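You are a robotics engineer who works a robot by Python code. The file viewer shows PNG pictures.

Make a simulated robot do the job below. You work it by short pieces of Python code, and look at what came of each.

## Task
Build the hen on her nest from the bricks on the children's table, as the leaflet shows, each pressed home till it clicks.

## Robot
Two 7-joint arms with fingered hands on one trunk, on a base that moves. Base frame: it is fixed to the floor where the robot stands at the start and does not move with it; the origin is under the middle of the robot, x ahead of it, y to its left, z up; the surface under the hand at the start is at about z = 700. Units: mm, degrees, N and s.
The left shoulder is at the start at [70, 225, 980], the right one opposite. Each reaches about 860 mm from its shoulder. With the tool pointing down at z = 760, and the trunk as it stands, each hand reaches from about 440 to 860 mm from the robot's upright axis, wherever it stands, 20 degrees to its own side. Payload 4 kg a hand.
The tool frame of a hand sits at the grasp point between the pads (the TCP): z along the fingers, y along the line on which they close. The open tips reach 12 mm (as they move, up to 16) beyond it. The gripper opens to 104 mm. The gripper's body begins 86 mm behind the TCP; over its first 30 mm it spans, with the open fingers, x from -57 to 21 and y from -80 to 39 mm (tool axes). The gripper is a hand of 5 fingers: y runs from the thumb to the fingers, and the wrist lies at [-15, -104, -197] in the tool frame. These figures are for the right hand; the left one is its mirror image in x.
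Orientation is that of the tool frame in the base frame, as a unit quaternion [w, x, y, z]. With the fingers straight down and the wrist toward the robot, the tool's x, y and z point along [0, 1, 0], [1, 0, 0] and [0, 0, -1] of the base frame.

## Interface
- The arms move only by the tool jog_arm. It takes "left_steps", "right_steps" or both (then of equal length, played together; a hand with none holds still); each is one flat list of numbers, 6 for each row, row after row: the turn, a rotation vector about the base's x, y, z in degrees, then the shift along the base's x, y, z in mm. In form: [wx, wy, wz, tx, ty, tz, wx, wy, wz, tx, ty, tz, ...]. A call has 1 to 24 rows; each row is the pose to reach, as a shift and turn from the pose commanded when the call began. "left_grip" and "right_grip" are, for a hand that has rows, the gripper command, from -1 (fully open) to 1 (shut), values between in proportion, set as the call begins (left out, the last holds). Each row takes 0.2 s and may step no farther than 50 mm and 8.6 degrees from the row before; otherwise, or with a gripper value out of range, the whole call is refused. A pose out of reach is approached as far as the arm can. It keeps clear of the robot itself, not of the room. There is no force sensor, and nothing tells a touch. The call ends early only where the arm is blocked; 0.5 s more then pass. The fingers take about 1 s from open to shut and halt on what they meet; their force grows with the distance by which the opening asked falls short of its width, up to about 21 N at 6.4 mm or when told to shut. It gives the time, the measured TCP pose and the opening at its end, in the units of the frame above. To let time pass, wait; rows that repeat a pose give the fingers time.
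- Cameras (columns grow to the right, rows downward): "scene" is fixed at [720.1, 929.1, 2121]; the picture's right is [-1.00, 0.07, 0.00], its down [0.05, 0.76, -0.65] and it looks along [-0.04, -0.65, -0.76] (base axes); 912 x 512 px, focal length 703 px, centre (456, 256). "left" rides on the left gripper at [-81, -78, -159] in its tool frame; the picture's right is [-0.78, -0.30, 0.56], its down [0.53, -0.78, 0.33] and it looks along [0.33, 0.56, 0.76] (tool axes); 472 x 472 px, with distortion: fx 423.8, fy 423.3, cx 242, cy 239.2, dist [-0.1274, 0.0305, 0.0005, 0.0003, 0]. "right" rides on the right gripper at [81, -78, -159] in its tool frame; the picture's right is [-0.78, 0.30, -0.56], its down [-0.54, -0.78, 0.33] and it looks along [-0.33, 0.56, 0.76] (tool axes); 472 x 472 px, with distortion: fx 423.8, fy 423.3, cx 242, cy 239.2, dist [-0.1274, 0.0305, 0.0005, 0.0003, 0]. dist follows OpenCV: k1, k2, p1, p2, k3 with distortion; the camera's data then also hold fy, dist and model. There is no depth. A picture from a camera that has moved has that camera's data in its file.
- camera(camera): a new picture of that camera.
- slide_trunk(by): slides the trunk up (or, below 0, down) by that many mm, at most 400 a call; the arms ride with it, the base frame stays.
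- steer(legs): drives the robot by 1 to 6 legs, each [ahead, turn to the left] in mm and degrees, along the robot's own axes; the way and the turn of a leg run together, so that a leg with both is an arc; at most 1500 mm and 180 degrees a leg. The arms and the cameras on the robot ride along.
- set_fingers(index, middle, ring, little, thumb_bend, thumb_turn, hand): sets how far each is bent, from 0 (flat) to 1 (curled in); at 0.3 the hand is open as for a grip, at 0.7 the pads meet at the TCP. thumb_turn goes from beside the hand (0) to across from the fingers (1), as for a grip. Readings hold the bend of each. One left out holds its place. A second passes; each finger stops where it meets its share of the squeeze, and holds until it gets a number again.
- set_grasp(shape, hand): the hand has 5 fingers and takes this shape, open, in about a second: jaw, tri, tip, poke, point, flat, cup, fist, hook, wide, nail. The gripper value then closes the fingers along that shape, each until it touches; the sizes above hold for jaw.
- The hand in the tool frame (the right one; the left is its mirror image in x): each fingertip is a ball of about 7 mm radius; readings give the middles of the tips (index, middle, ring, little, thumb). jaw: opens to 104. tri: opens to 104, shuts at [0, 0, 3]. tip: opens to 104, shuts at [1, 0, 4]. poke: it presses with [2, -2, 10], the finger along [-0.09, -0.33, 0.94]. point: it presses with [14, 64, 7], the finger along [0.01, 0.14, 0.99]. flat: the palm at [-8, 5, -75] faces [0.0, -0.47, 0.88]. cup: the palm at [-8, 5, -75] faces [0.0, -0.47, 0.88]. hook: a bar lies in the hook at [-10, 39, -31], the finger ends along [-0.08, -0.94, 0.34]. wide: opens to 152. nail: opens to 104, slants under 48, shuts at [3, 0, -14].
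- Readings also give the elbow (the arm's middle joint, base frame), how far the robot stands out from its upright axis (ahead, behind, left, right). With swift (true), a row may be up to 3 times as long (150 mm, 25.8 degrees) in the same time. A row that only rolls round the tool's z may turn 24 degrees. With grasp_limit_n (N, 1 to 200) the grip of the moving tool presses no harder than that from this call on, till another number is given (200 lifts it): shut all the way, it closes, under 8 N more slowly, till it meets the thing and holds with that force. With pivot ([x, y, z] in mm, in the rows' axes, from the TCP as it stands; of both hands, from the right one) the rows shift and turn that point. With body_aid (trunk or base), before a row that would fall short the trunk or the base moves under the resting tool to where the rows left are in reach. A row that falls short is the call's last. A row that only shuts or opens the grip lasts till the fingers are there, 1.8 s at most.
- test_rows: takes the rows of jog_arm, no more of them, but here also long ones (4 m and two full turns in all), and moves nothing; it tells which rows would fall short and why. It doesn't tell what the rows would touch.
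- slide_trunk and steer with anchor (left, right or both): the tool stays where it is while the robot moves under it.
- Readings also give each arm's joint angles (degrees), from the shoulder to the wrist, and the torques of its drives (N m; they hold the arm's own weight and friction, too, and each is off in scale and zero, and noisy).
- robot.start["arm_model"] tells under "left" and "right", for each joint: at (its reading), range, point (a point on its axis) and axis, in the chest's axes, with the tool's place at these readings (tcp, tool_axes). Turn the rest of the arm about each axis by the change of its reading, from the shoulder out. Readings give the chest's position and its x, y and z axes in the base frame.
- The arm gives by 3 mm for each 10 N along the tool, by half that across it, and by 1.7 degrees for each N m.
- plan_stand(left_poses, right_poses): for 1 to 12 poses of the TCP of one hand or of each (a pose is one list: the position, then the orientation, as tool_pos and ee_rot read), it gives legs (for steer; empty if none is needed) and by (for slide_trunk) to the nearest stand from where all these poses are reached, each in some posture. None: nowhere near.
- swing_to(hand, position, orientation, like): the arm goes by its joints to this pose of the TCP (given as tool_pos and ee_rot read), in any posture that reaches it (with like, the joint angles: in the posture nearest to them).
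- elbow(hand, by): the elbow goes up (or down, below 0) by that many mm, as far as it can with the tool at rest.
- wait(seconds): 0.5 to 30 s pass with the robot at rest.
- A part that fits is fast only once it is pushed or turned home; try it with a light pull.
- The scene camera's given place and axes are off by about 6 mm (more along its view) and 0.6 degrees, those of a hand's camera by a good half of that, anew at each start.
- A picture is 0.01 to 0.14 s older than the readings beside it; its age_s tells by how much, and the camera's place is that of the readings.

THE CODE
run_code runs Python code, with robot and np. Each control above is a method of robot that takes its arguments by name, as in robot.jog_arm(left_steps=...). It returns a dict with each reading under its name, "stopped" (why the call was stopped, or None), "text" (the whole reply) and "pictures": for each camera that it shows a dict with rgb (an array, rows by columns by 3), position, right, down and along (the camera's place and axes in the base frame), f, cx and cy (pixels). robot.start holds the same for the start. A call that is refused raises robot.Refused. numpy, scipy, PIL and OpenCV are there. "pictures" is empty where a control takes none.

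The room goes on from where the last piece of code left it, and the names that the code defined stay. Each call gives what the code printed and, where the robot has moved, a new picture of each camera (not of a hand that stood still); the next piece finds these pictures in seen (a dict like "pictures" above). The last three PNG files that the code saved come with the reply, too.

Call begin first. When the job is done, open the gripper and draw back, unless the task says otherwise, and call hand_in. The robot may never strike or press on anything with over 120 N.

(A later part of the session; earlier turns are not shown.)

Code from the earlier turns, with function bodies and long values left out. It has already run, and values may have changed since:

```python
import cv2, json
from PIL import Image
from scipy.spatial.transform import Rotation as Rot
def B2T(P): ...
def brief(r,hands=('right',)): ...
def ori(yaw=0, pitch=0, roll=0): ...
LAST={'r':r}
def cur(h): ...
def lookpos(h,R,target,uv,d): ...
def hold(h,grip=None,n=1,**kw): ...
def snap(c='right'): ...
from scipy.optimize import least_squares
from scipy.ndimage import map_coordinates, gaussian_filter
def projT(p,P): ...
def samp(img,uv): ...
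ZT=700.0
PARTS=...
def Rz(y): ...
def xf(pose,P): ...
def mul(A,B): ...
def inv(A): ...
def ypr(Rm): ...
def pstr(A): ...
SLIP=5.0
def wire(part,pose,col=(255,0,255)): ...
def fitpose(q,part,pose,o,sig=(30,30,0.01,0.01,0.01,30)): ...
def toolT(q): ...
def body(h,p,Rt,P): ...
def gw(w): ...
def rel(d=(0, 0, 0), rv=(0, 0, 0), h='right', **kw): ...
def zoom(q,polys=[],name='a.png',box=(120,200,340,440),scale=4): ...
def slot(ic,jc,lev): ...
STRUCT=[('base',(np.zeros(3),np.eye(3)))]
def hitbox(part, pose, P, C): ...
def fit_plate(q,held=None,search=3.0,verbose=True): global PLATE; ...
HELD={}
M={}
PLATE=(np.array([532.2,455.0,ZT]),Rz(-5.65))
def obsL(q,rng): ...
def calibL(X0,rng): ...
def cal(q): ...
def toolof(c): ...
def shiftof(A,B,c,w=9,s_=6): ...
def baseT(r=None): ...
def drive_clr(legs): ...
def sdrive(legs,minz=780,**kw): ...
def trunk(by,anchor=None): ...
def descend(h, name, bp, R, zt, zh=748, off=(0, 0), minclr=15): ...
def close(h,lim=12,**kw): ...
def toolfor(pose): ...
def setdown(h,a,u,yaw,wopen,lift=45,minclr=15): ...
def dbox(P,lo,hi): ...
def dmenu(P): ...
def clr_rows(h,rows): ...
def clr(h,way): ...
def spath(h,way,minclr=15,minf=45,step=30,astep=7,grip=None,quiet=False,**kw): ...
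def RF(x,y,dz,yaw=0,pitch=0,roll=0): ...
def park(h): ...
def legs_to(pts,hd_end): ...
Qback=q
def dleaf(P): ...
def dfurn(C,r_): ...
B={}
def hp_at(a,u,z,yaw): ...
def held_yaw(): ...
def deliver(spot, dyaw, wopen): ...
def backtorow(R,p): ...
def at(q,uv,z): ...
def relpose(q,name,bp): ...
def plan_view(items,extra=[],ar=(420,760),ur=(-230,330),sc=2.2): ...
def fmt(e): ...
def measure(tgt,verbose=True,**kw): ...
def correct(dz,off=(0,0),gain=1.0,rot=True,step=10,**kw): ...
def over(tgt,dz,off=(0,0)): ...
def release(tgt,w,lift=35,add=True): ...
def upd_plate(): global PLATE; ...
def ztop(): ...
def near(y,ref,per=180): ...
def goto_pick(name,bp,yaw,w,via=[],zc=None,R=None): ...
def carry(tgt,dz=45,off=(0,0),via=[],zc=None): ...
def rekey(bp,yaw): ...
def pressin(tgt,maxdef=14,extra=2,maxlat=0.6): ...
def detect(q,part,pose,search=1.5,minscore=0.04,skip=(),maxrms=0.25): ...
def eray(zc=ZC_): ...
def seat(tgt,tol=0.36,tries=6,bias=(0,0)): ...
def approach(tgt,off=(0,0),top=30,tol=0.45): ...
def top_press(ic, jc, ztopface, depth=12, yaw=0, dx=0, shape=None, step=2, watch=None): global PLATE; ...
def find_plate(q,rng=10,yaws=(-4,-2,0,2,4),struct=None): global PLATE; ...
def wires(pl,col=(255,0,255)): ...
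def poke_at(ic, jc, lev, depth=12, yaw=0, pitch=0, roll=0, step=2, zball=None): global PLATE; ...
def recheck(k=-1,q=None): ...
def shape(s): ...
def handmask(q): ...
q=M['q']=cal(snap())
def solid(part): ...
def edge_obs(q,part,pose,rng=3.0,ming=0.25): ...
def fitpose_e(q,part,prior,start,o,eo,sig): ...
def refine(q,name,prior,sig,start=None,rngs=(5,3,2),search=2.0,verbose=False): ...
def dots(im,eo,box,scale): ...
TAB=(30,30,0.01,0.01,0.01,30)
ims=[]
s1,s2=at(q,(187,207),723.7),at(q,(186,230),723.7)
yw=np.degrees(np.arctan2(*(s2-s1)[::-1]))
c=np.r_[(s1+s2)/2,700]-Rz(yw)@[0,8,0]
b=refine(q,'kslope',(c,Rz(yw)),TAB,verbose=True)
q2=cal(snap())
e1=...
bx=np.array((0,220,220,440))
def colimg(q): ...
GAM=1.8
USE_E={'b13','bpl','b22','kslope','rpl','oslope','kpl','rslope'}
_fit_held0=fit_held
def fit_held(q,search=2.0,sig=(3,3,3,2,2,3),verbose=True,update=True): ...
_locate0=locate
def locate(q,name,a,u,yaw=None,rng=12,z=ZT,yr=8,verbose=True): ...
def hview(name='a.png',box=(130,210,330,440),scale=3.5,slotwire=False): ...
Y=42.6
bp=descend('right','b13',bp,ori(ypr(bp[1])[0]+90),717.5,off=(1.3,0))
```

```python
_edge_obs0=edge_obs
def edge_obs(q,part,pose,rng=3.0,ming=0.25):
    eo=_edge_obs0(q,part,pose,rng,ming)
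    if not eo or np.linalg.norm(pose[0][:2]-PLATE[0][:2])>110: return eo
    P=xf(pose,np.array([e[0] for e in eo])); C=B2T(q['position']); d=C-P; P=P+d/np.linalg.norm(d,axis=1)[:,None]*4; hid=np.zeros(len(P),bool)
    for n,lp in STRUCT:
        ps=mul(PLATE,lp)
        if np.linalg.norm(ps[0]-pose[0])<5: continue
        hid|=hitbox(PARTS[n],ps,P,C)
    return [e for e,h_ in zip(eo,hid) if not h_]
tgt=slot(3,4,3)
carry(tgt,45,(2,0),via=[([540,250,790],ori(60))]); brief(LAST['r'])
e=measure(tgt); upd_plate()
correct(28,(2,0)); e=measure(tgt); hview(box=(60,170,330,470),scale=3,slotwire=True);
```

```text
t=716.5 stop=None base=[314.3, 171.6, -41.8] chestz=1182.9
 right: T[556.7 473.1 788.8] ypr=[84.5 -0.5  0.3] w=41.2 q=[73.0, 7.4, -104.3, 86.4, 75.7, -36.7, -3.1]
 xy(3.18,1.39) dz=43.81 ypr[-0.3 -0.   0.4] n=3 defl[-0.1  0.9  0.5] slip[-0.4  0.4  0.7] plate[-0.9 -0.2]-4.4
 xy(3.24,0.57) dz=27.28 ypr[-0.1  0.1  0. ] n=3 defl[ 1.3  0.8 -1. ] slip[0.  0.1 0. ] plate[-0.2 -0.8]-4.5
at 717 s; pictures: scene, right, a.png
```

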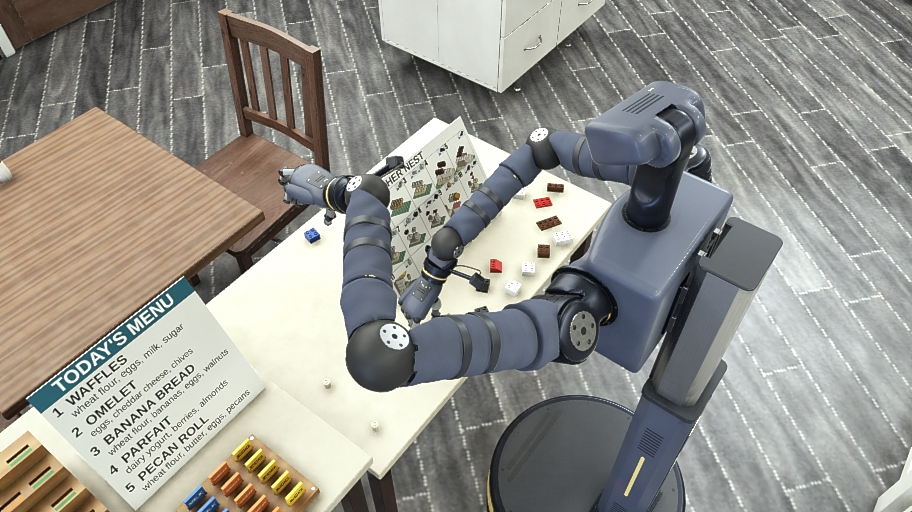

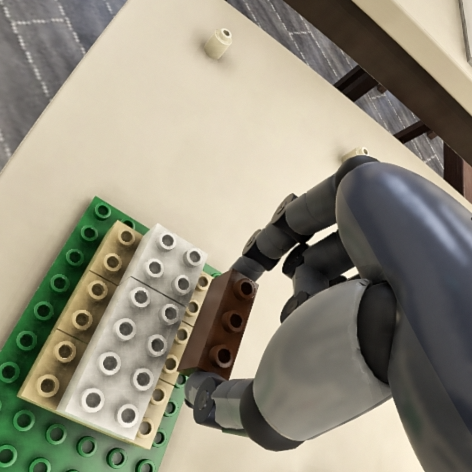

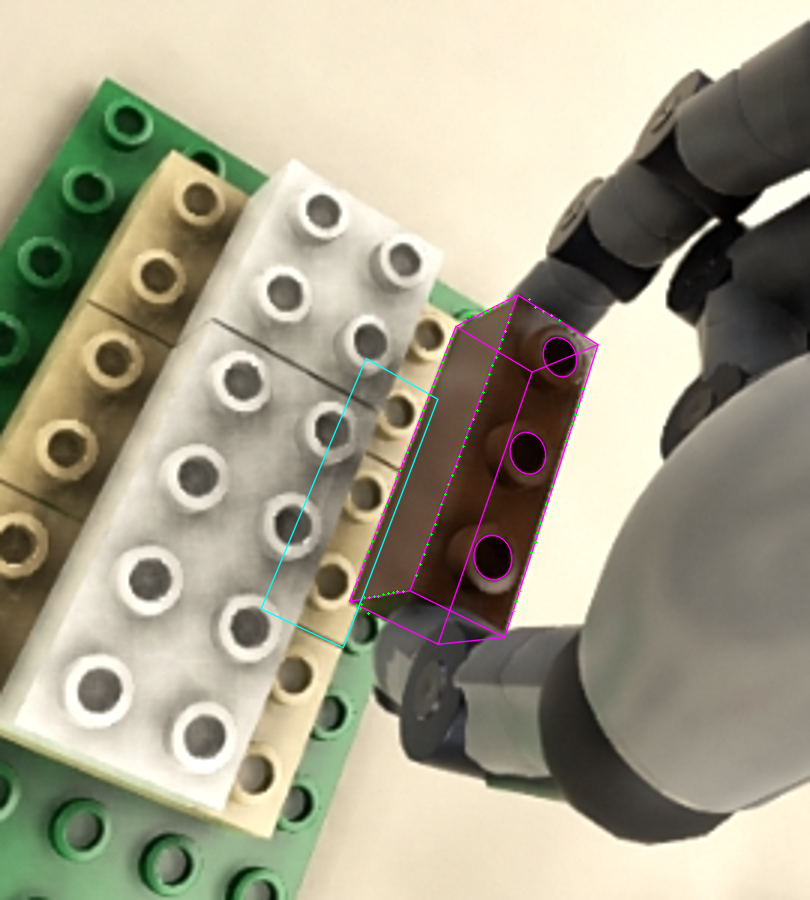

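```python
_measure0=measure
def measure(tgt,verbose=True,**kw):
    if 'sig' not in kw and HELD.get('sig'): kw['sig']=HELD['sig']
    return _measure0(tgt,verbose,**kw)
HELD['sig']=(1,1,1,0.6,0.6,1)
okk=approach(tgt,(1.8,0),top=24); print(okk); hview(box=(100,200,330,460),scale=3,slotwire=True);
```

```text
xy(3.19,0.51) dz=27.38 ypr[-0.1  0.1 -0. ] n=3 defl[ 1.3  0.8 -1. ] slip[ 0.  -0.1 -0.1] plate[-0.2 -0.8]-4.5
 xy(0.92,0.32) dz=24.53 ypr[-0.1  0.  -0.2] n=3 defl[ 1.4  1.5 -0.9] slip[ 0.1 -0.2 -0.3] plate[ 0.6 -0.8]-4.5
 xy(2.47,-0.13) dz=11.91 ypr[0.3 0.  0.4] n=3 defl[ 2.   1.2 -0.2] slip[ 0.1 -0.1 -0.2] plate[ 0.4 -1. ]-4.4
 xy(0.37,0.24) dz=7.55 ypr[0.5 0.1 0.2] n=3 defl[2.4 2.1 0.5] slip[ 0.5 -0.2 -0.7] plate[ 0.4 -0.4]-4.5
 xy(0.85,0.20) dz=5.83 ypr[0.4 0.1 0.1] n=3 defl[2.4 1.4 0.3] slip[ 0.1 -0.1 -0.1] plate[-0.3 -1.3]-4.5
 xy(0.33,-0.37) dz=3.59 ypr[ 0.3  0.1 -0. ] n=3 defl[2.  1.8 0.4] slip[-0.1 -0.   0.1] plate[ 0.1 -0.3]-4.4
 xy(0.51,-0.28) dz=3.17 ypr[0.2 0.3 0.3] n=3 defl[1.6 1.5 0.2] slip[ 0.  -0.1 -0.2] plate[-0.6 -0.7]-4.5
  contact error [ 0.44 -0.35] 0.19
 xy(0.39,-0.22) dz=3.65 ypr[0.3 0.2 0. ] n=3 defl[ 2.2  2.6 -0.5] slip[-0.1  0.1  0.3] plate[0.2 0.3]-4.4
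 xy(0.44,-0.63) dz=3.36 ypr[-0.2  0.3 -0.4] n=3 defl[ 2.3  1.6 -1.7] slip[-0.  -0.1 -0.1] plate[-0.1 -0.1]-4.6
 xy(0.28,0.17) dz=3.41 ypr[-0.1  0.2 -0.5] n=3 defl[ 1.9  1.2 -2.3] slip[-0.  -0.1 -0.1] plate[-0.6 -0.8]-4.5
 xy(0.46,0.69) dz=2.57 ypr[ 0.  -0.2 -0.4] n=3 defl[ 0.9  1.8 -0.7] slip[-0.1 -0.  -0.1] plate[-1.7 -0.8]-4.5
 xy(0.74,0.80) dz=2.21 ypr[ 0.2  0.2 -0.2] n=3 defl[1.1 1.8 0.1] slip[-0.   0.1 -0.1] plate[-1.7 -0.8]-4.5
  contact error [0.19 0.32] 0.19
 xy(0.64,0.88) dz=2.15 ypr[ 0.4  0.4 -0.2] n=3 defl[ 1.5  0.4 -2.1] slip[0.6 0.2 0.5] plate[-2.4 -1.5]-5.6
 xy(0.65,0.94) dz=2.14 ypr[ 0.4  0.6 -0.1] n=3 defl[ 2.   1.4 -1.5] slip[0.  0.1 0.1] plate[-1.9 -0.7]-6.0
 xy(0.83,-0.16) dz=4.03 ypr[0.4 0.1 0.4] n=3 defl[ 2.   0.6 -0.8] slip[ 0.1 -0.1 -0.3] plate[-2.2 -0.5]-6.3
 xy(1.39,-0.27) dz=3.78 ypr[0.6 0.1 0.1] n=3 defl[ 2.4  0.4 -1.2] slip[-0.4 -0.1 -0. ] plate[-2.3 -0.2]-6.2
 xy(0.66,0.64) dz=3.62 ypr[0.1 0.2 0.2] n=3 defl[ 2.3  0.7 -2.1] slip[ 0. -0. -0.] plate[-2.4 -0.1]-6.2
 xy(0.38,0.79) dz=3.77 ypr[0.2 0.1 0.2] n=3 defl[ 2.1  0.9 -0.8] slip[ 0.  -0.  -0.1] plate[-2.4 -0.2]-6.3
  contact error [0.62 1.01] 0.16
 xy(0.19,1.56) dz=4.51 ypr[0.2 0.1 0. ] n=3 defl[ 1.3  2.  -1.1] slip[-0.1 -0.   0. ] plate[-3.   0.1]-6.2
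 xy(0.25,-0.38) dz=4.60 ypr[ 0.2  0.1 -0. ] n=3 defl[ 2.9  1.7 -1.5] slip[ 0.1 -0.1 -0.1] plate[-1.8  0.3]-6.2
 xy(0.15,-0.40) dz=4.62 ypr[ 0.1  0.1 -0.1] n=3 defl[ 3.2  1.6 -1.5] slip[ 0.  -0.1 -0.1] plate[-1.8  0.4]-6.2
 xy(0.09,-0.38) dz=4.45 ypr[ 0.1  0.1 -0.1] n=3 defl[ 2.5  0.9 -1.6] slip[-0.1 -0.  -0. ] plate[-2.7 -0.2]-6.2
 xy(0.08,-0.46) dz=4.43 ypr[ 0.1  0.1 -0.2] n=3 defl[ 2.5  0.7 -1.6] slip[-0. -0.  0.] plate[-2.9 -0.2]-6.2
 xy(0.06,-0.32) dz=3.54 ypr[0.  0.1 0. ] n=3 defl[ 2.1  1.  -1.5] slip[ 0.1 -0.1 -0.2] plate[-3.3 -0.1]-6.2
 xy(0.13,-0.20) dz=3.39 ypr[0.1 0.1 0. ] n=3 defl[ 2.   1.  -0.2] slip[-0.1  0.1  0.2] plate[-3.4 -0.1]-6.2
  contact error [ 0.18 -0.15] 0.06
True
at 729 s; pictures: scene, right, a.png
```

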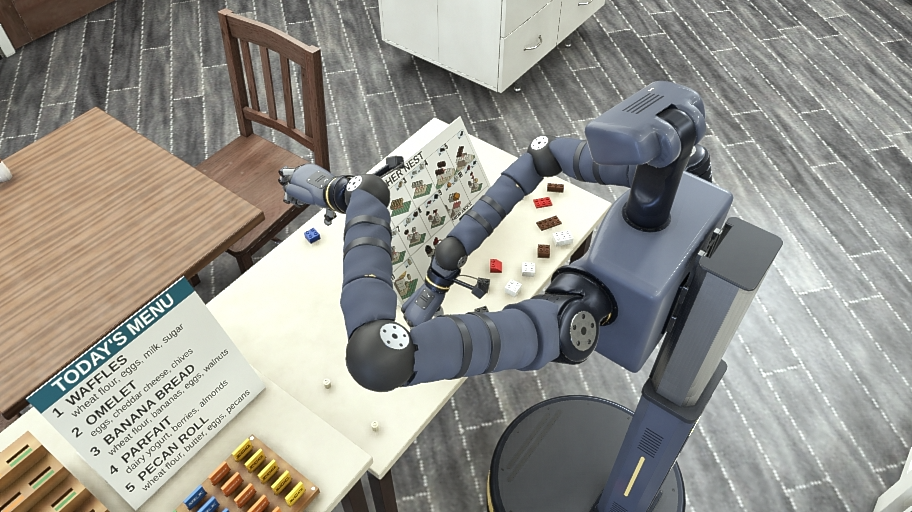

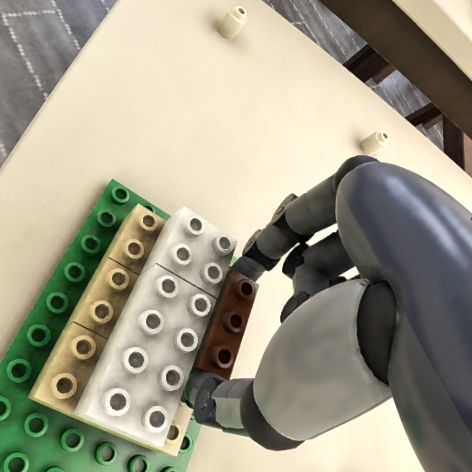

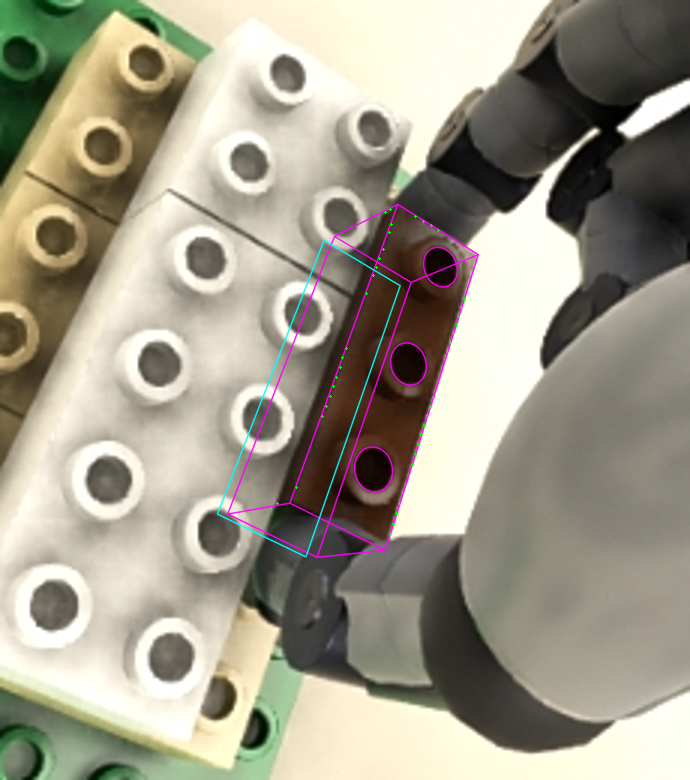

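```python
upd_plate(); upd_plate()
e=pressin(tgt,maxdef=9)
```

```text
xy(0.68,1.09) dz=2.07 ypr[-0.3  0.5 -0. ] n=3 defl[1.7 1.  0.8] slip[-0.1  1.3  0.3] plate[-1.1  0.6]-7.2
 xy(0.70,1.15) dz=1.60 ypr[0.2 0.2 0.2] n=3 defl[1.8 1.9 2.2] slip[-0.1 -0.2 -0.3] plate[-1.   1.2]-7.2
 xy(0.48,-1.32) dz=2.73 ypr[-0.6 -4.8 -2. ] n=3 defl[1.2 1.5 2.8] slip[-0.4 -2.7 -2.8] plate[-1.1  0.6]-7.2
 xy(0.76,-1.95) dz=3.35 ypr[-0.7 -6.1 -2.3] n=3 defl[2.5 2.7 4.5] slip[-0.  -1.2 -1. ] plate[-0.2  1.2]-7.3
 off-centre or slipping
at 731 s; pictures: scene, right
```

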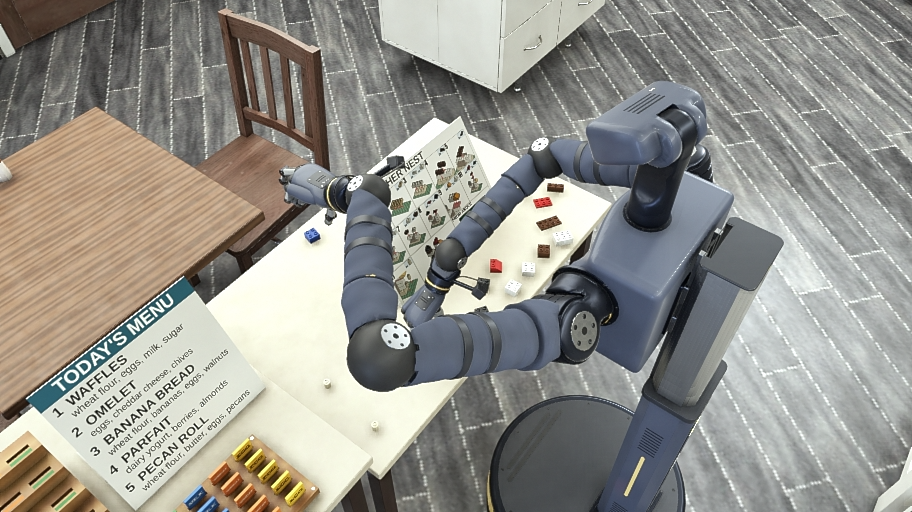

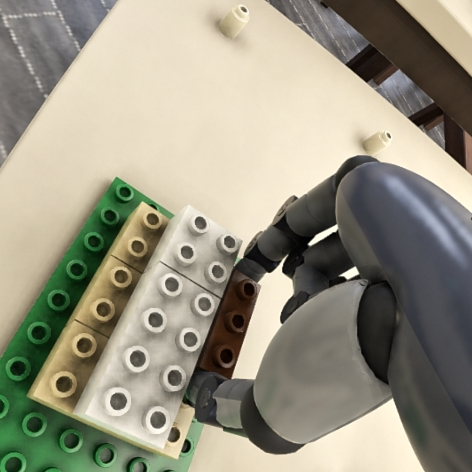

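```python
z1=zoom(M['q'],wire(PARTS['b13'],M['T'],(0,255,255)),None,(150,230,300,420),4)
rel([0,0,4],quiet=True); hold('right',gw(62)); rel([0,0,40],step=10,quiet=True)
q=cal(snap()); find_plate(q,rng=3,yaws=(-1,0,1)); T=mul(M['pl'],tgt)
def check(q,name,tgt,verbose=True):
    part=PARTS[name]; pl=fit_plate(q,(part,mul(PLATE,tgt)),verbose=False); T=mul(pl,tgt)
    o=detect(q,part,T,search=3.5); eo=[]
    ps=T
    if o: ps,_=fitpose(q,part,T,o,sig=(0.08,0.08,5,3,3,0.2))
    o=detect(q,part,ps,search=1.0)
    if name in USE_E:
        for rg in (3,2): eo=edge_obs(q,part,ps,rg); ps,st=fitpose_e(q,part,T,ps,o,eo,(0.08,0.08,5,3,3,0.2))
        ex=f"edges={st[1]}/{st[2]} med={st[0]:.2f}"
    elif o: ps,e=fitpose(q,part,T,o,sig=(0.08,0.08,5,3,3,0.2)); ex=f"rms={e:.2f}"
    else: ex='nothing seen'
    e=mul(inv(T),ps); print(f' check {name} studs={len(o)} {ex}',fmt(e)); M.update(q=q,pl=pl,T=T,hp=ps,eo=eo); return e
check(q,'b13',tgt)
c=projT(q,T[0]+[0,0,15])[0].astype(int); bx=(c[0]-75,c[1]-95,c[0]+75,c[1]+95)
Image.fromarray(np.hstack([z1,zoom(q,wire(PARTS['b13'],T,(0,255,255)),None,bx,4)])).save('a.png')
```

```text
plate [523.73 448.82 701.17] ypr[-7.21  0.04 -0.27] n=28 rms=0.13
 check b13 studs=3 edges=81/86 med=0.18 xy(0.02,-0.12) dz=4.75 ypr[ 0.1 -4.7 -0.1]
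at 735 s; pictures: scene, right, a.png
```

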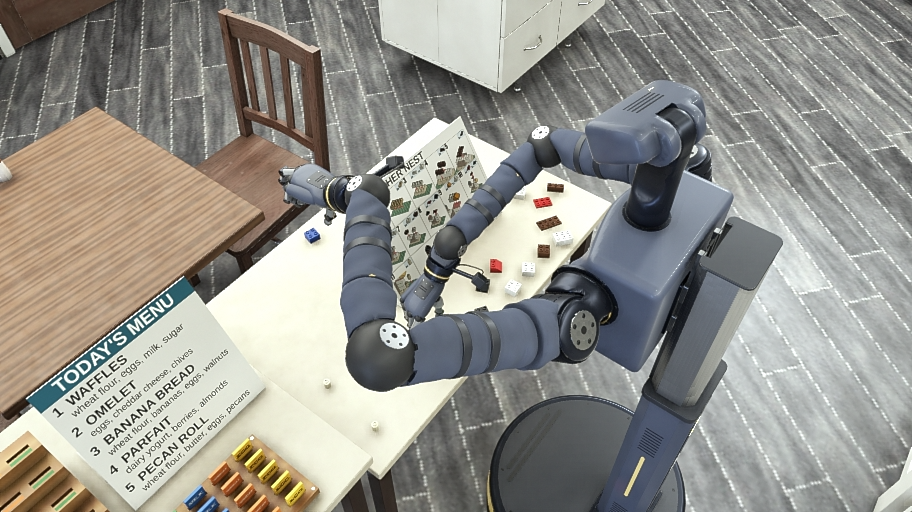

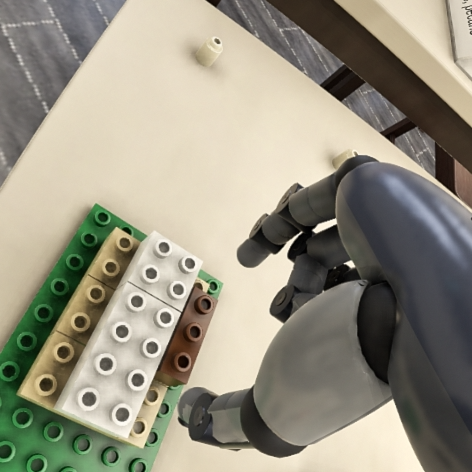

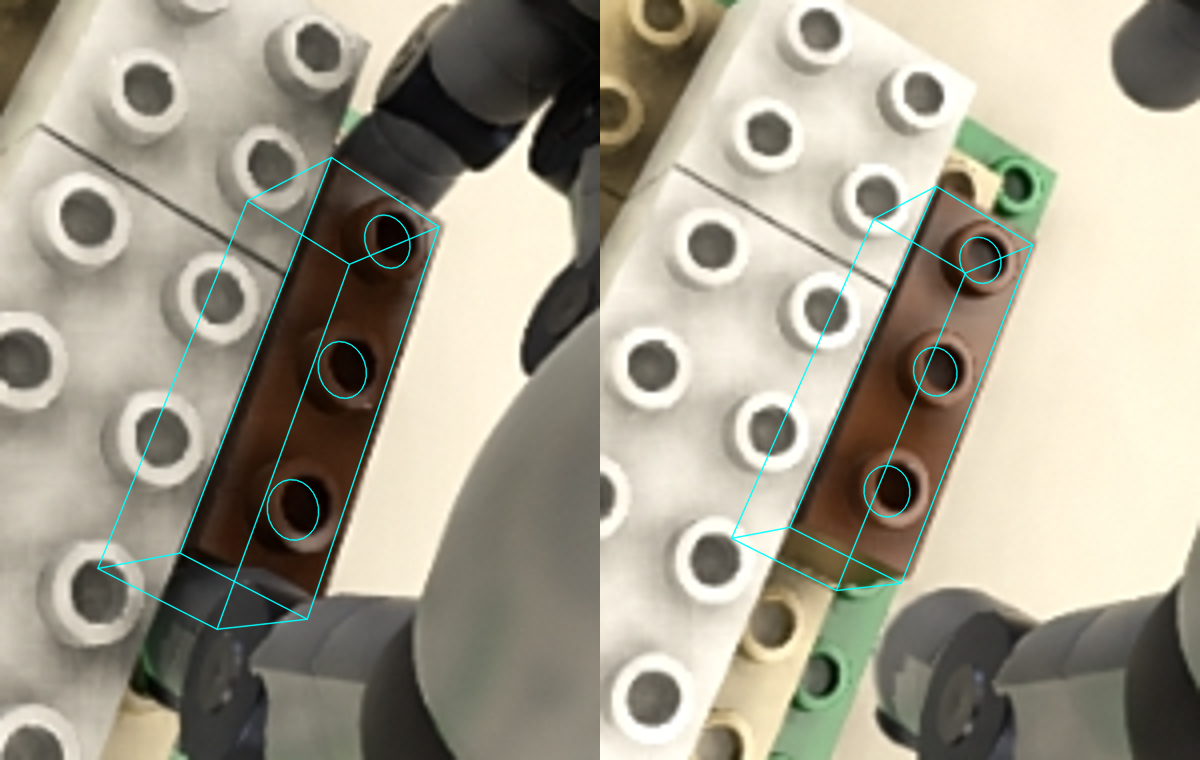

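```python
def multi(name,tgt,qs,sig=(2,2,4,5,5,2),start=None):
    part=PARTS[name]; pls=[fit_plate(q,(part,mul(PLATE,tgt)),verbose=False) for q in qs]; sig=np.array(sig,float)
    mk=lambda x:(x[:3],Rot.from_rotvec(np.radians(x[3:])).as_matrix()); x=np.zeros(6) if start is None else np.array(start,float)
    for it in range(3):
        obs=[]
        for q,pl in zip(qs,pls):
            ps=mul(mul(pl,tgt),mk(x)); obs.append((detect(q,part,ps,search=3 if it==0 else 1.2),edge_obs(q,part,ps,2) if (name in USE_E and it>0) else []))
        def f(x):
            out=[x/sig]
            for q,pl,(o,eo) in zip(qs,pls,obs):
                ps=mul(mul(pl,tgt),mk(x))
                if o: out.append(((projT(q,xf(ps,part['studs'][[k for k,_ in o]]))-np.array([u for _,u in o]))/0.15).ravel())
                if eo: out.append(((projT(q,xf(ps,np.array([e[0] for e in eo])))-np.array([e[1] for e in eo]))*np.array([e[2] for e in eo])).sum(1)*np.array([e[3] for e in eo])/0.7)
            return np.concatenate(out)
        s_=least_squares(f,x,loss='cauchy',f_scale=1.5); x=s_.x
    e=mk(x); cor=xf(e,np.array([[sx*(part['nj']*8-8),sy*(part['ni']*8-8),0] for sx in(-1,1) for sy in(-1,1)]))[:,2]
    print(f" multi {name} {fmt(e)} studs={[len(o) for o,_ in obs]} gaps at corner studs {cor.round(2)} res={np.sqrt(np.mean(s_.fun[6:]**2)):.2f}")
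    M['pls']=pls; return e
qa=q
R=ori(10,0,0); spath('right',[(cur('right')+[0,0,15],None),(lookpos('right',R,xf(PLATE,tgt[0])+[0,0,15],(150,260),225),R)],quiet=True); qb=cal(snap()); print(cur('right'))
e=multi('b13',tgt,[qa,qb])
ims=[]
for q_,pl in zip((qa,qb),M['pls']):
    T=mul(pl,tgt); c=projT(q_,T[0]+[0,0,15])[0].astype(int); bx=(c[0]-75,c[1]-75,c[0]+75,c[1]+75); ims.append(zoom(q_,wire(PARTS['b13'],mul(T,e)),None,bx,4))
Image.fromarray(np.hstack(ims)).save('a.png')
```

```text
[535.93 427.92 778.82]
 multi b13 xy(-0.10,0.07) dz=1.44 ypr[ 0.2  0.9 -1. ] studs=[3, 3] gaps at corner studs [1.72 1.15 1.72 1.15] res=1.12
at 738 s; pictures: scene, right, a.png
```

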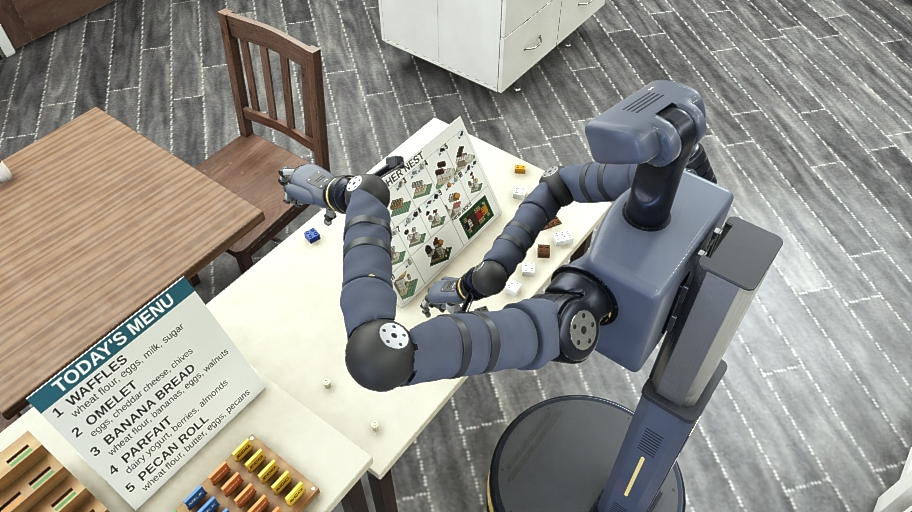

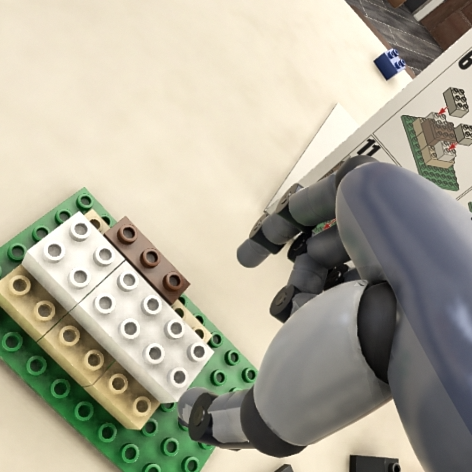

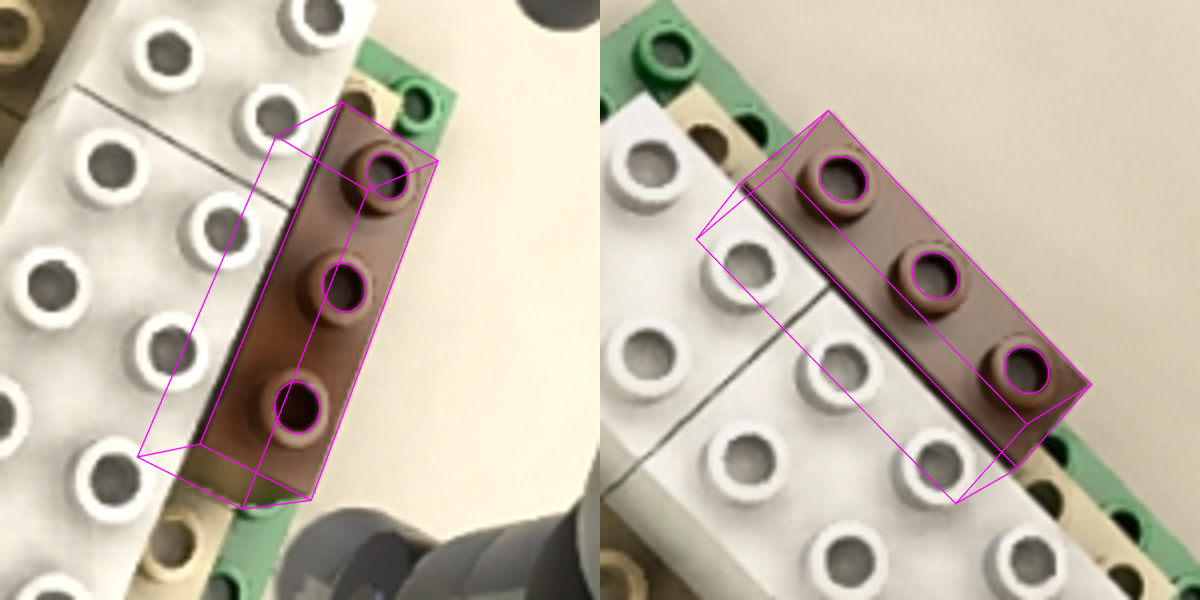

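```python
upd_plate(); PLATE=(np.r_[M['pls'][1][0][:2],ZT],Rz(ypr(M['pls'][1][1])[0]))
shape('poke')
def inspect(name,tgt,yaws=(10,80),d=225,z=None,show_=True,uv=(150,260)):
    qs=[]; P=xf(PLATE,tgt[0])+[0,0,PARTS[name]['h']*0.8]
    for y in yaws:
        R=ori(y+ypr(PLATE[1])[0]); p=lookpos('right',R,P,uv,d); p[2]=max(p[2],ztop()+25); c=cur('right'); zc=max(c[2],p[2],ztop()+25)
        spath('right',[(np.r_[c[:2],zc],None),(np.r_[p[:2],zc],R),(p,R)],quiet=True,step=20); qs.append(cal(snap()))
    e=multi(name,tgt,qs); M['pl']=M['pls'][-1]; upd_plate(); M['qs']=qs
    if show_:
        ims=[]
        for q_,pl in zip(qs,M['pls']):
            T=mul(pl,tgt); c=projT(q_,T[0]+[0,0,10])[0].astype(int); bx=(c[0]-80,c[1]-80,c[0]+80,c[1]+80); ims.append(zoom(q_,wire(PARTS[name],T,(0,255,255)),None,bx,3))
        Image.fromarray(np.hstack(ims)).save('a.png')
    return e
poke_at(3,4,6,depth=8,yaw=90,pitch=18)
e=inspect('b13',tgt,(85,15))
```

```text
poke (height/give): 3.1/-0.4 1.3/-0.2 -0.0/0.5 -0.3/2.2 -0.1/4.4 -0.8/5.7 -0.8/7.8 -0.9/9.6 xy [-0.  -0.6] [-0.1  0.1] tip [1.4, -1.8, 2.6]
 multi b13 xy(-0.03,0.50) dz=0.49 ypr[ 0.4 -0.5  1.3] studs=[3, 3] gaps at corner studs [0.14 0.85 0.14 0.85] res=0.99
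at 755 s; pictures: scene, right, a.png
```

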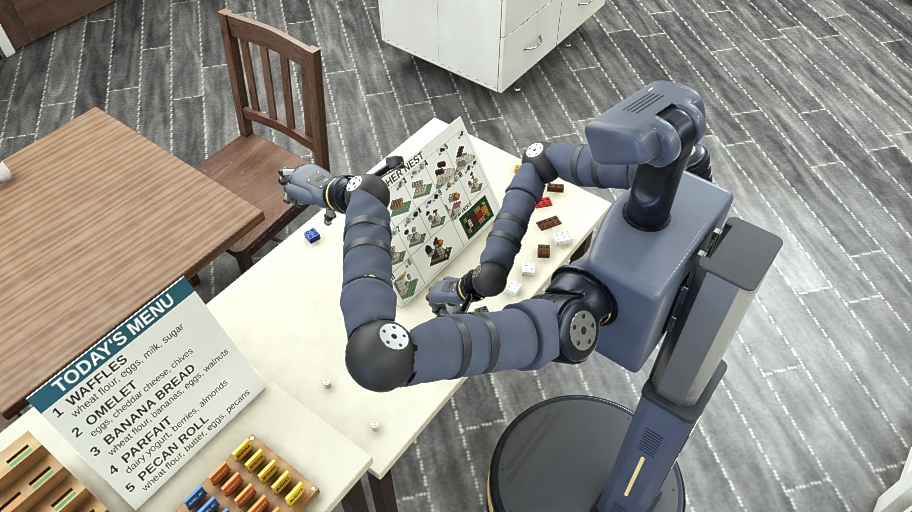

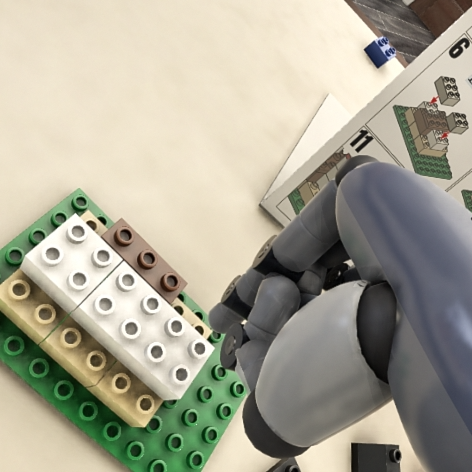

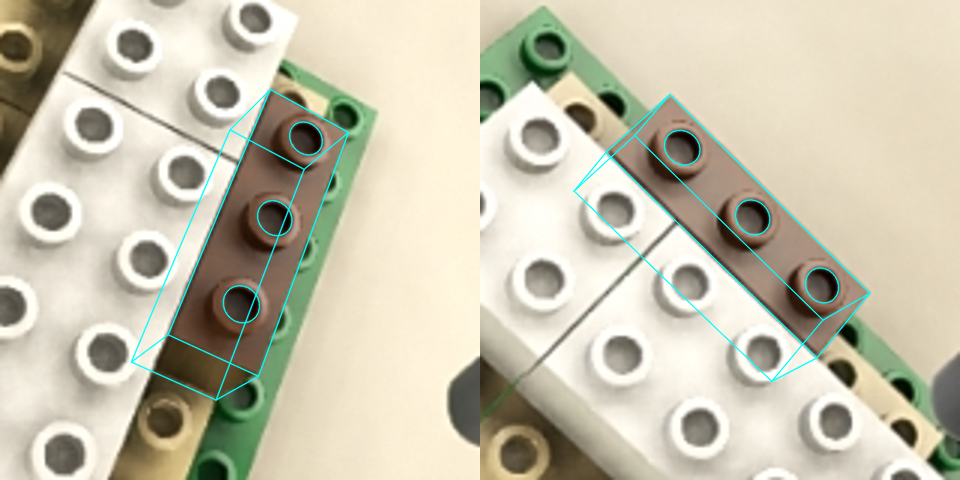

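```python
print(LAST['r']['right_fingertips'],LAST['r']['right_bend'])
r=hold('right',1); print(r['right_fingertips'],r['right_bend'])
r=hold('right',-1); print(r['right_fingertips'],r['right_bend'])
```

```text
[[2.0, 1.0, 3.1], [-9.0, -4.7, -46.7], [-25.1, -7.4, -55.0], [-37.9, -7.5, -62.3], [5.8, -3.6, -40.6]] [0.71, 0.93, 0.95, 0.96, 1.0, 1.0]
[[2.0, 1.0, 3.1], [-9.0, -4.7, -46.7], [-25.1, -7.4, -55.0], [-37.9, -7.5, -62.3], [5.8, -3.6, -40.6]] [0.71, 0.93, 0.95, 0.96, 1.0, 1.0]
[[2.0, 1.0, 3.1], [-9.0, -4.7, -46.7], [-25.1, -7.4, -55.0], [-37.9, -7.5, -62.3], [5.8, -3.6, -40.6]] [0.71, 0.93, 0.95, 0.96, 1.0, 1.0]
at 761 s; pictures: scene
```

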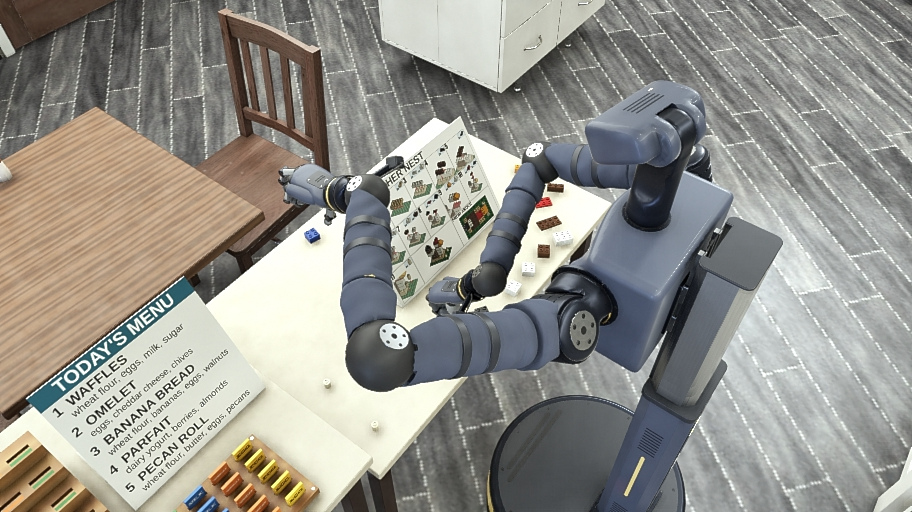

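```python
TIPK=np.array([2,0,3.1])
poke_at(2.1,4,6,depth=7,yaw=90,pitch=18)
e=inspect('b13',tgt,(85,15))
```

```text
poke (height/give): 1.9/-0.2 -0.2/-0.3 -1.3/0.6 -1.9/2.0 -3.3/2.6 -3.4/4.5 -3.8/6.1 -4.0/7.9 xy [-1.  -0.1] [0.1 1.4] tip [1.9, 0.3, 3.1]
 multi b13 xy(0.03,0.24) dz=0.23 ypr[ 0.2 -0.3  0.7] studs=[3, 3] gaps at corner studs [0.05 0.42 0.05 0.42] res=0.76
at 776 s; pictures: scene, a.png
```

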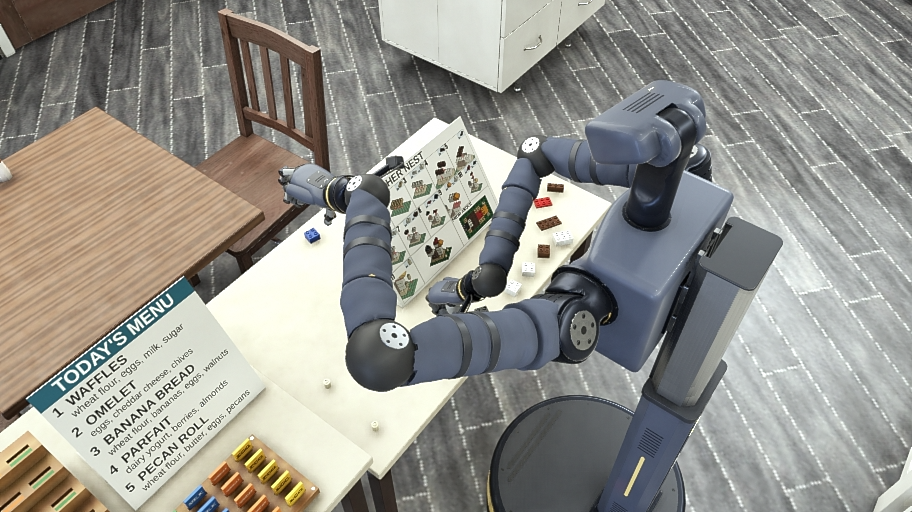

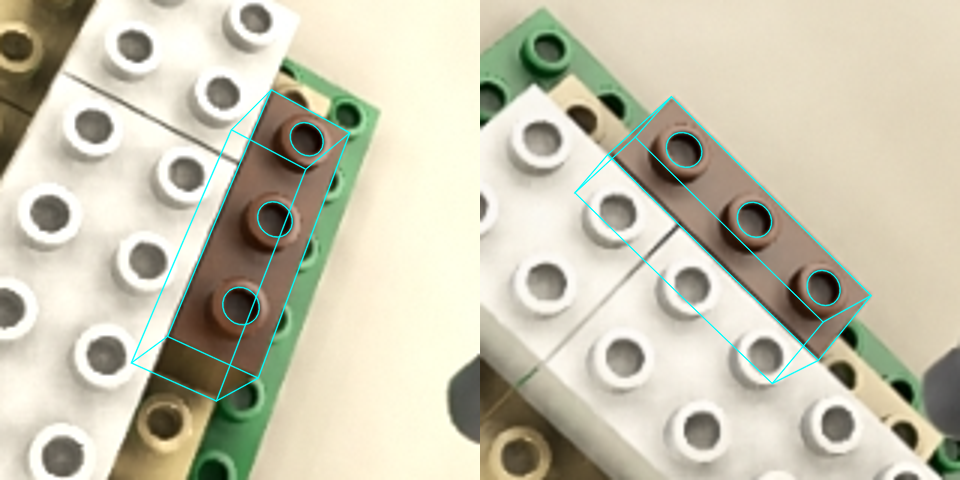

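```python
STRUCT.append(('b13',tgt))
def joint(qs,verbose=True,tilt=True):
    # per-piece height (and tilt) above its nominal seat, from studs seen in several views
    obs=[];pls=[]
    for q in qs:
        pl=fit_plate(q,verbose=False); pls.append(pl); C=B2T(q['position']); boxes=[(PARTS[n],mul(pl,lp)) for n,lp in STRUCT[1:]]; o=[]
        for m,(n,lp) in enumerate(STRUCT):
            part=PARTS[n]; ps=mul(pl,lp); X=xf(ps,part['studs']); hid=np.zeros(len(X),bool)
            for bp_,bs in boxes: hid|=hitbox(bp_,bs,X,C)
            o+=[(m,k,uv) for k,uv in detect(q,part,ps,search=1.5,skip=set(np.where(hid)[0]),minscore=0.06,maxrms=0.2)]
        obs.append(o)
    N=len(STRUCT); Lq=[(np.array([m for m,_,_ in o]),np.array([PARTS[STRUCT[m][0]]['studs'][k] for m,k,_ in o]),np.array([STRUCT[m][1][0] for m,_,_ in o]),np.array([u for _,_,u in o])) for o in obs]
    def f(x):
        pp=np.vstack([np.zeros(3),x[:3*(N-1)].reshape(-1,3)]); out=[pp[1:,0]/2,(pp[1:,1:]/(2 if tilt else 0.01)).ravel()]
        for n,(q,pl,(m,L,O,UV)) in enumerate(zip(qs,pls,Lq)):
            d=x[3*(N-1)+6*n:3*(N-1)+6*n+6]; P=L+O+np.cross(np.c_[np.radians(pp[m,1:]),0*m],L); P[:,2]+=pp[m,0]
            out+=[((projT(q,xf((pl[0]+d[:3],Rot.from_rotvec(np.radians(d[3:])).as_matrix()@pl[1]),P))-UV)/0.12).ravel(),d/[3,3,3,.4,.4,1]]
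        return np.concatenate(out)
    s_=least_squares(f,np.zeros(3*(N-1)+6*len(qs)),loss='soft_l1'); sd=np.sqrt(np.diag(np.linalg.inv(s_.jac.T@s_.jac)))
    for m in range(1,N):
        cnt=sum(int((l[0]==m).sum()) for l in Lq); v=s_.x[3*(m-1):3*m]
        if cnt: print(f"  {m} {STRUCT[m][0]:7s} n={cnt:2d} dz={v[0]:.2f}±{sd[3*(m-1)]:.2f} tilt=({v[1]:.1f},{v[2]:.1f})")
    print('  rms px',round(float(np.sqrt(np.mean(s_.fun**2))*0.12),3))
joint(M['qs'])
```

```text
1 tan     n= 5 dz=0.10±0.16 tilt=(0.1,-0.2)
  2 tan     n= 4 dz=0.10±0.18 tilt=(-0.0,-0.2)
  3 tan     n= 4 dz=0.18±0.16 tilt=(0.1,-0.1)
  4 w24     n=16 dz=0.06±0.11 tilt=(-0.3,0.1)
  5 w22     n= 8 dz=-0.06±0.13 tilt=(-0.3,0.2)
  6 b13     n= 6 dz=0.02±0.13 tilt=(-0.1,0.3)
  rms px 0.084
at 776 s; pictures: none, as the robot has not moved
```

```python
seat.__defaults__=(0.42,6,(0,0))
rel([0,0,15],quiet=True); shape('tip'); HELD['sig']=None
Y=28.9; bp=rekey(B['b13b'],Y-90)
bp=goto_pick('b13',bp,Y,66)
bp=descend('right','b13',bp,ori(ypr(bp[1])[0]+90),718,off=(-0.5,0)); close('right',12)
tgt=slot(3,1,3)
carry(tgt,45,(-2,0),via=[([530,200,795],ori(55))])
measure(tgt); upd_plate(); HELD['sig']=(1,1,1,0.6,0.6,1)
okk=approach(tgt,(-1.8,0),top=26); print(okk); hview(box=(100,200,330,460),scale=3,slotwire=True);
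```

```text
b13 [ 584.39 -166.8   700.  ] ypr[-60.92  -0.     0.  ] studs=3 edges=128/133 med=0.26
  b13 [ 583.61 -166.23  700.  ] ypr[-61.04  -0.     0.  ] studs=2 edges=127/130 med=0.34
  b13 [ 584.01 -166.43  700.  ] ypr[-60.82  -0.     0.  ] studs=3 edges=123/129 med=0.28
 last correction [ 0.73 -1.12 -4.44]
  b13 [ 583.41 -167.94  700.  ] ypr[-60.87  -0.     0.  ] studs=3 edges=120/126 med=0.31
 tool-brick [-0.31  0.37 18.74]
 held studs=3 edges=89/95 med=0.14 moved in hand [-0.21 -0.73 -1.17] [ 0.19 -0.45  0.98]
 width 42.2 brick [ 583.18 -168.52  698.55] ypr[-59.89  -0.05   0.48] tips [[1.1, 25.8, 4.2], [-8.6, -3.0, -53.1], [0.0, -31.0, 3.1]]
 xy(-2.50,-0.88) dz=46.54 ypr[-2.1  2.4 -3.1] n=3 defl[ 1.4  2.2 -1.4] slip[ 1.5 -2.9 -3. ] plate[-0.1  0.1]-7.3
 xy(-2.54,-0.93) dz=46.59 ypr[-2.1  2.5 -3.3] n=3 defl[ 1.4  2.2 -1.4] slip[ 0.  -0.1 -0. ] plate[-0.  0.]-7.3
 xy(1.14,3.49) dz=22.27 ypr[ 1.1 -3.   3.4] n=3 defl[ 0.8  2.3 -2. ] slip[-2.6  2.9  3.2] plate[-1.  -0.3]-7.4
 xy(-1.16,-0.21) dz=25.82 ypr[ 0.3 -0.8  0.7] n=3 defl[ 1.5  1.2 -1.4] slip[ 0.  -0.1 -0.1] plate[-0.1 -0.7]-7.3
 xy(-1.62,0.47) dz=12.81 ypr[-0.  -0.3  0.1] n=3 defl[ 1.4  1.7 -1.4] slip[-0.  -0.  -0.1] plate[-0.5 -0.7]-7.3
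 xy(-0.45,-0.12) dz=6.63 ypr[ 0.  -0.2  0.2] n=3 defl[ 0.5  2.  -1.1] slip[-0.1  0.2  0.2] plate[-1.1  0. ]-7.4
 xy(0.34,-0.50) dz=5.56 ypr[ 0.1 -0.2  0.3] n=3 defl[ 1.8  1.7 -1.3] slip[-0.   0.   0.1] plate[-0.1  0.2]-7.4
 xy(0.41,-0.70) dz=6.28 ypr[ 0.1  0.2 -0. ] n=3 defl[ 2.3 -0.1 -1.2] slip[-0.   0.   0.1] plate[ 0.1 -1. ]-7.4
 xy(-0.22,0.11) dz=6.17 ypr[ 0.2  0.1 -0.1] n=3 defl[ 1.3  1.1 -1.1] slip[ 0.  -0.  -0.2] plate[-0.7 -0.1]-7.3
 xy(-0.49,-0.02) dz=4.15 ypr[-0.2  0.9 -0.6] n=3 defl[ 2.2  1.5 -1.6] slip[ 0.4 -0.4 -0.3] plate[ 0.1 -0. ]-7.3
 xy(-0.41,0.20) dz=3.06 ypr[-0.2  0.6 -0.5] n=3 defl[ 2.2  2.2 -0.5] slip[-0.1 -0.  -0.1] plate[-0.   0.5]-7.4
 xy(0.01,0.28) dz=2.31 ypr[-0.  -0.8 -0.2] n=3 defl[ 1.7  0.9 -0.2] slip[-0.5  0.1 -0.2] plate[-0.3 -0.6]-7.2
 xy(-0.12,0.16) dz=2.66 ypr[-0.  -2.3  0. ] n=3 defl[ 1.6  1.1 -0. ] slip[-0.1 -0.3 -0.8] plate[-0.2 -0.6]-7.2
  contact error [-0.44 -0.13] -0.03
 xy(-0.18,0.17) dz=2.89 ypr[-0.1 -0.8 -0.5] n=3 defl[ 2.   0.2 -0.6] slip[0.3 0.  0.5] plate[-0.2 -1.5]-7.3
 xy(-0.19,0.38) dz=2.46 ypr[-0.4 -0.9 -0.2] n=3 defl[ 1.6  0.2 -0.9] slip[-0.   0.2  0.5] plate[-0.2 -1.6]-7.4
 xy(-0.14,-0.12) dz=2.49 ypr[-0.5  0.6 -0.4] n=3 defl[ 2.3  1.1 -3. ] slip[ 0.5 -0.2  0. ] plate[ 0.4 -0.5]-7.3
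 xy(-1.21,-1.56) dz=4.31 ypr[-1.1  1.7 -1.9] n=3 defl[ 1.8  0.3 -3.1] slip[ 1.3 -1.4 -1.7] plate[ 0.1 -0.9]-7.3
 xy(0.88,1.09) dz=4.44 ypr[ 0.6 -0.1 -0.6] n=3 defl[ 1.6  1.1 -2.1] slip[-0.9  1.   0.8] plate[ 0.  -0.3]-7.2
 xy(1.17,0.85) dz=2.02 ypr[ 0.7 -0.1 -0. ] n=3 defl[ 2.2  0.2 -1.7] slip[-0.3  0.4  0.5] plate[ 0.6 -0.6]-7.5
 xy(-1.57,-2.12) dz=5.18 ypr[-1.3  1.2 -3.3] n=3 defl[ 1.  -0.  -0.9] slip[ 2.3 -2.9 -3.5] plate[-0.1 -0.8]-7.5
 xy(-1.30,-1.84) dz=4.54 ypr[-1.1  0.7 -3. ] n=3 defl[1.8 0.6 0.6] slip[ 0.1  0.1 -0. ] plate[ 0.3 -0.4]-7.5
 xy(-0.95,-1.32) dz=3.61 ypr[-1.   1.6 -2.6] n=3 defl[2.2 1.6 2.2] slip[-0.1  0.4  0.3] plate[0.5 0.7]-7.4
 xy(0.21,-0.16) dz=1.50 ypr[-0.  -0.7 -1.3] n=3 defl[1.9 1.2 1.9] slip[-1.4  1.2  1.4] plate[0.3 0.2]-7.5
 xy(-0.18,-0.93) dz=2.36 ypr[-0.1 -2.1 -1.2] n=3 defl[1.1 0.6 1.8] slip[ 0.1 -0.7 -2.3] plate[-0.  -0.3]-7.5
  contact error [-0.65 -1.37] -0.08
 xy(-0.34,-0.96) dz=2.73 ypr[-0.1 -2.  -1. ] n=3 defl[ 2.   1.8 -0.5] slip[0.1 0.1 0.4] plate[1.4 1.4]-6.4
 xy(-0.36,-1.04) dz=2.74 ypr[-0.1 -2.  -1.1] n=3 defl[ 1.3  0.7 -0.8] slip[-0.1 -0.1  0. ] plate[1.7 1.5]-6.0
 xy(-0.29,-1.03) dz=2.67 ypr[-0.1 -2.  -1.3] n=3 defl[ 1.   0.8 -1.9] slip[ 0.  -0.1  0. ] plate[2.4 2.9]-5.5
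plate: too few studs 1
 xy(2.17,2.58) dz=3.80 ypr[ 1.6 -1.6 -1.2] n=3 defl[ 1.6  0.6 -1.4] slip[-0.   0.1  0.2] plate[0. 0.]-7.3
 xy(-0.24,-0.83) dz=2.50 ypr[-0.3 -1.8 -1.1] n=3 defl[ 0.5  1.2 -1. ] slip[0.1 0.1 0.2] plate[0.2 2.7]-6.4
 xy(-0.17,-0.79) dz=2.34 ypr[-0.2 -1.8 -1.2] n=3 defl[ 1.3  1.8 -1.4] slip[-0.2  0.  -0. ] plate[1.1 3.2]-6.7
  contact error [-0.67 -1.22] -0.25
 xy(-0.19,-0.80) dz=2.41 ypr[-0.3 -1.7 -1.2] n=3 defl[ 1.9  1.7 -2.4] slip[ 0.2 -0.   0.1] plate[1.4 3.1]-6.8
 xy(-0.35,-1.14) dz=2.87 ypr[-0.2 -2.2 -0.9] n=3 defl[ 0.6  1.  -3.2] slip[ 0.5 -0.4 -0.6] plate[-0.9  2.3]-9.2
plate: too few studs 0
 xy(0.87,3.51) dz=6.22 ypr[-3.  -0.8 -1.1] n=3 defl[ 1.5  1.4 -1. ] slip[ 0.4 -0.2 -0.2] plate[0. 0.]-7.3
plate: too few studs 1
 xy(1.40,1.12) dz=6.01 ypr[ 0.3 -0.9 -1.2] n=3 defl[ 1.7  1.4 -1.3] slip[-0.4  0.1 -0. ] plate[0. 0.]-7.3
 xy(-0.36,-1.19) dz=2.89 ypr[-0.4 -2.1 -0.9] n=3 defl[ 1.5  1.4 -2.6] slip[-0.2  0.1  0.1] plate[1.1 2. ]-6.5
 xy(-0.22,-0.91) dz=2.50 ypr[-0.4 -1.8 -1. ] n=3 defl[ 1.2  0.7 -2.3] slip[-0.6  0.2  0.3] plate[2.  1.3]-6.0
  contact error [-0.62 -1.28] -0.36
 xy(-0.38,-1.26) dz=2.92 ypr[-0.3 -2.4 -1. ] n=3 defl[ 1.6  1.3 -2.6] slip[ 0.5 -0.3 -0.4] plate[1.4 2. ]-5.9
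 xy(-0.20,-0.91) dz=2.46 ypr[-0.5 -2.  -1.2] n=3 defl[ 1.9  1.  -2.1] slip[-0.6  0.3  0.5] plate[4.1 4.1]-3.0
plate: too few studs 0
 xy(2.05,3.18) dz=5.90 ypr[ 4.4  0.5 -1.1] n=3 defl[ 1.2  1.1 -1.5] slip[0.1 0.3 0.4] plate[0. 0.]-7.3
 xy(-0.04,-0.68) dz=1.99 ypr[-0.4 -1.8 -1. ] n=3 defl[ 0.8  1.3 -1.6] slip[ 0.6 -0.1  0.1] plate[-1.3  2. ]-7.0
 xy(-0.03,-0.60) dz=1.98 ypr[-0.5 -1.7 -1. ] n=3 defl[ 0.6  0.7 -2.3] slip[ 0.   0.1 -0. ] plate[-1.   2.1]-7.1
plate: too few studs 1
 xy(-0.60,2.86) dz=5.50 ypr[-1.7  0.3 -1. ] n=3 defl[ 1.2  2.2 -1. ] slip[ 0.7  0.  -0.1] plate[0. 0.]-7.3
 xy(-0.05,-0.71) dz=2.17 ypr[-0.4 -1.5 -1.2] n=3 defl[ 1.7  1.5 -0.6] slip[-0.3 -0.1 -0.1] plate[-0.2  2.3]-8.7
 xy(0.07,-0.59) dz=1.74 ypr[-0.3 -1.2 -1. ] n=3 defl[ 1.1  0.9 -0.8] slip[-0.1  0.3  0.2] plate[-0.6  1.9]-8.7
  contact error [-0.7  -1.31] -0.33
True
at 821 s; pictures: scene, right, a.png
```

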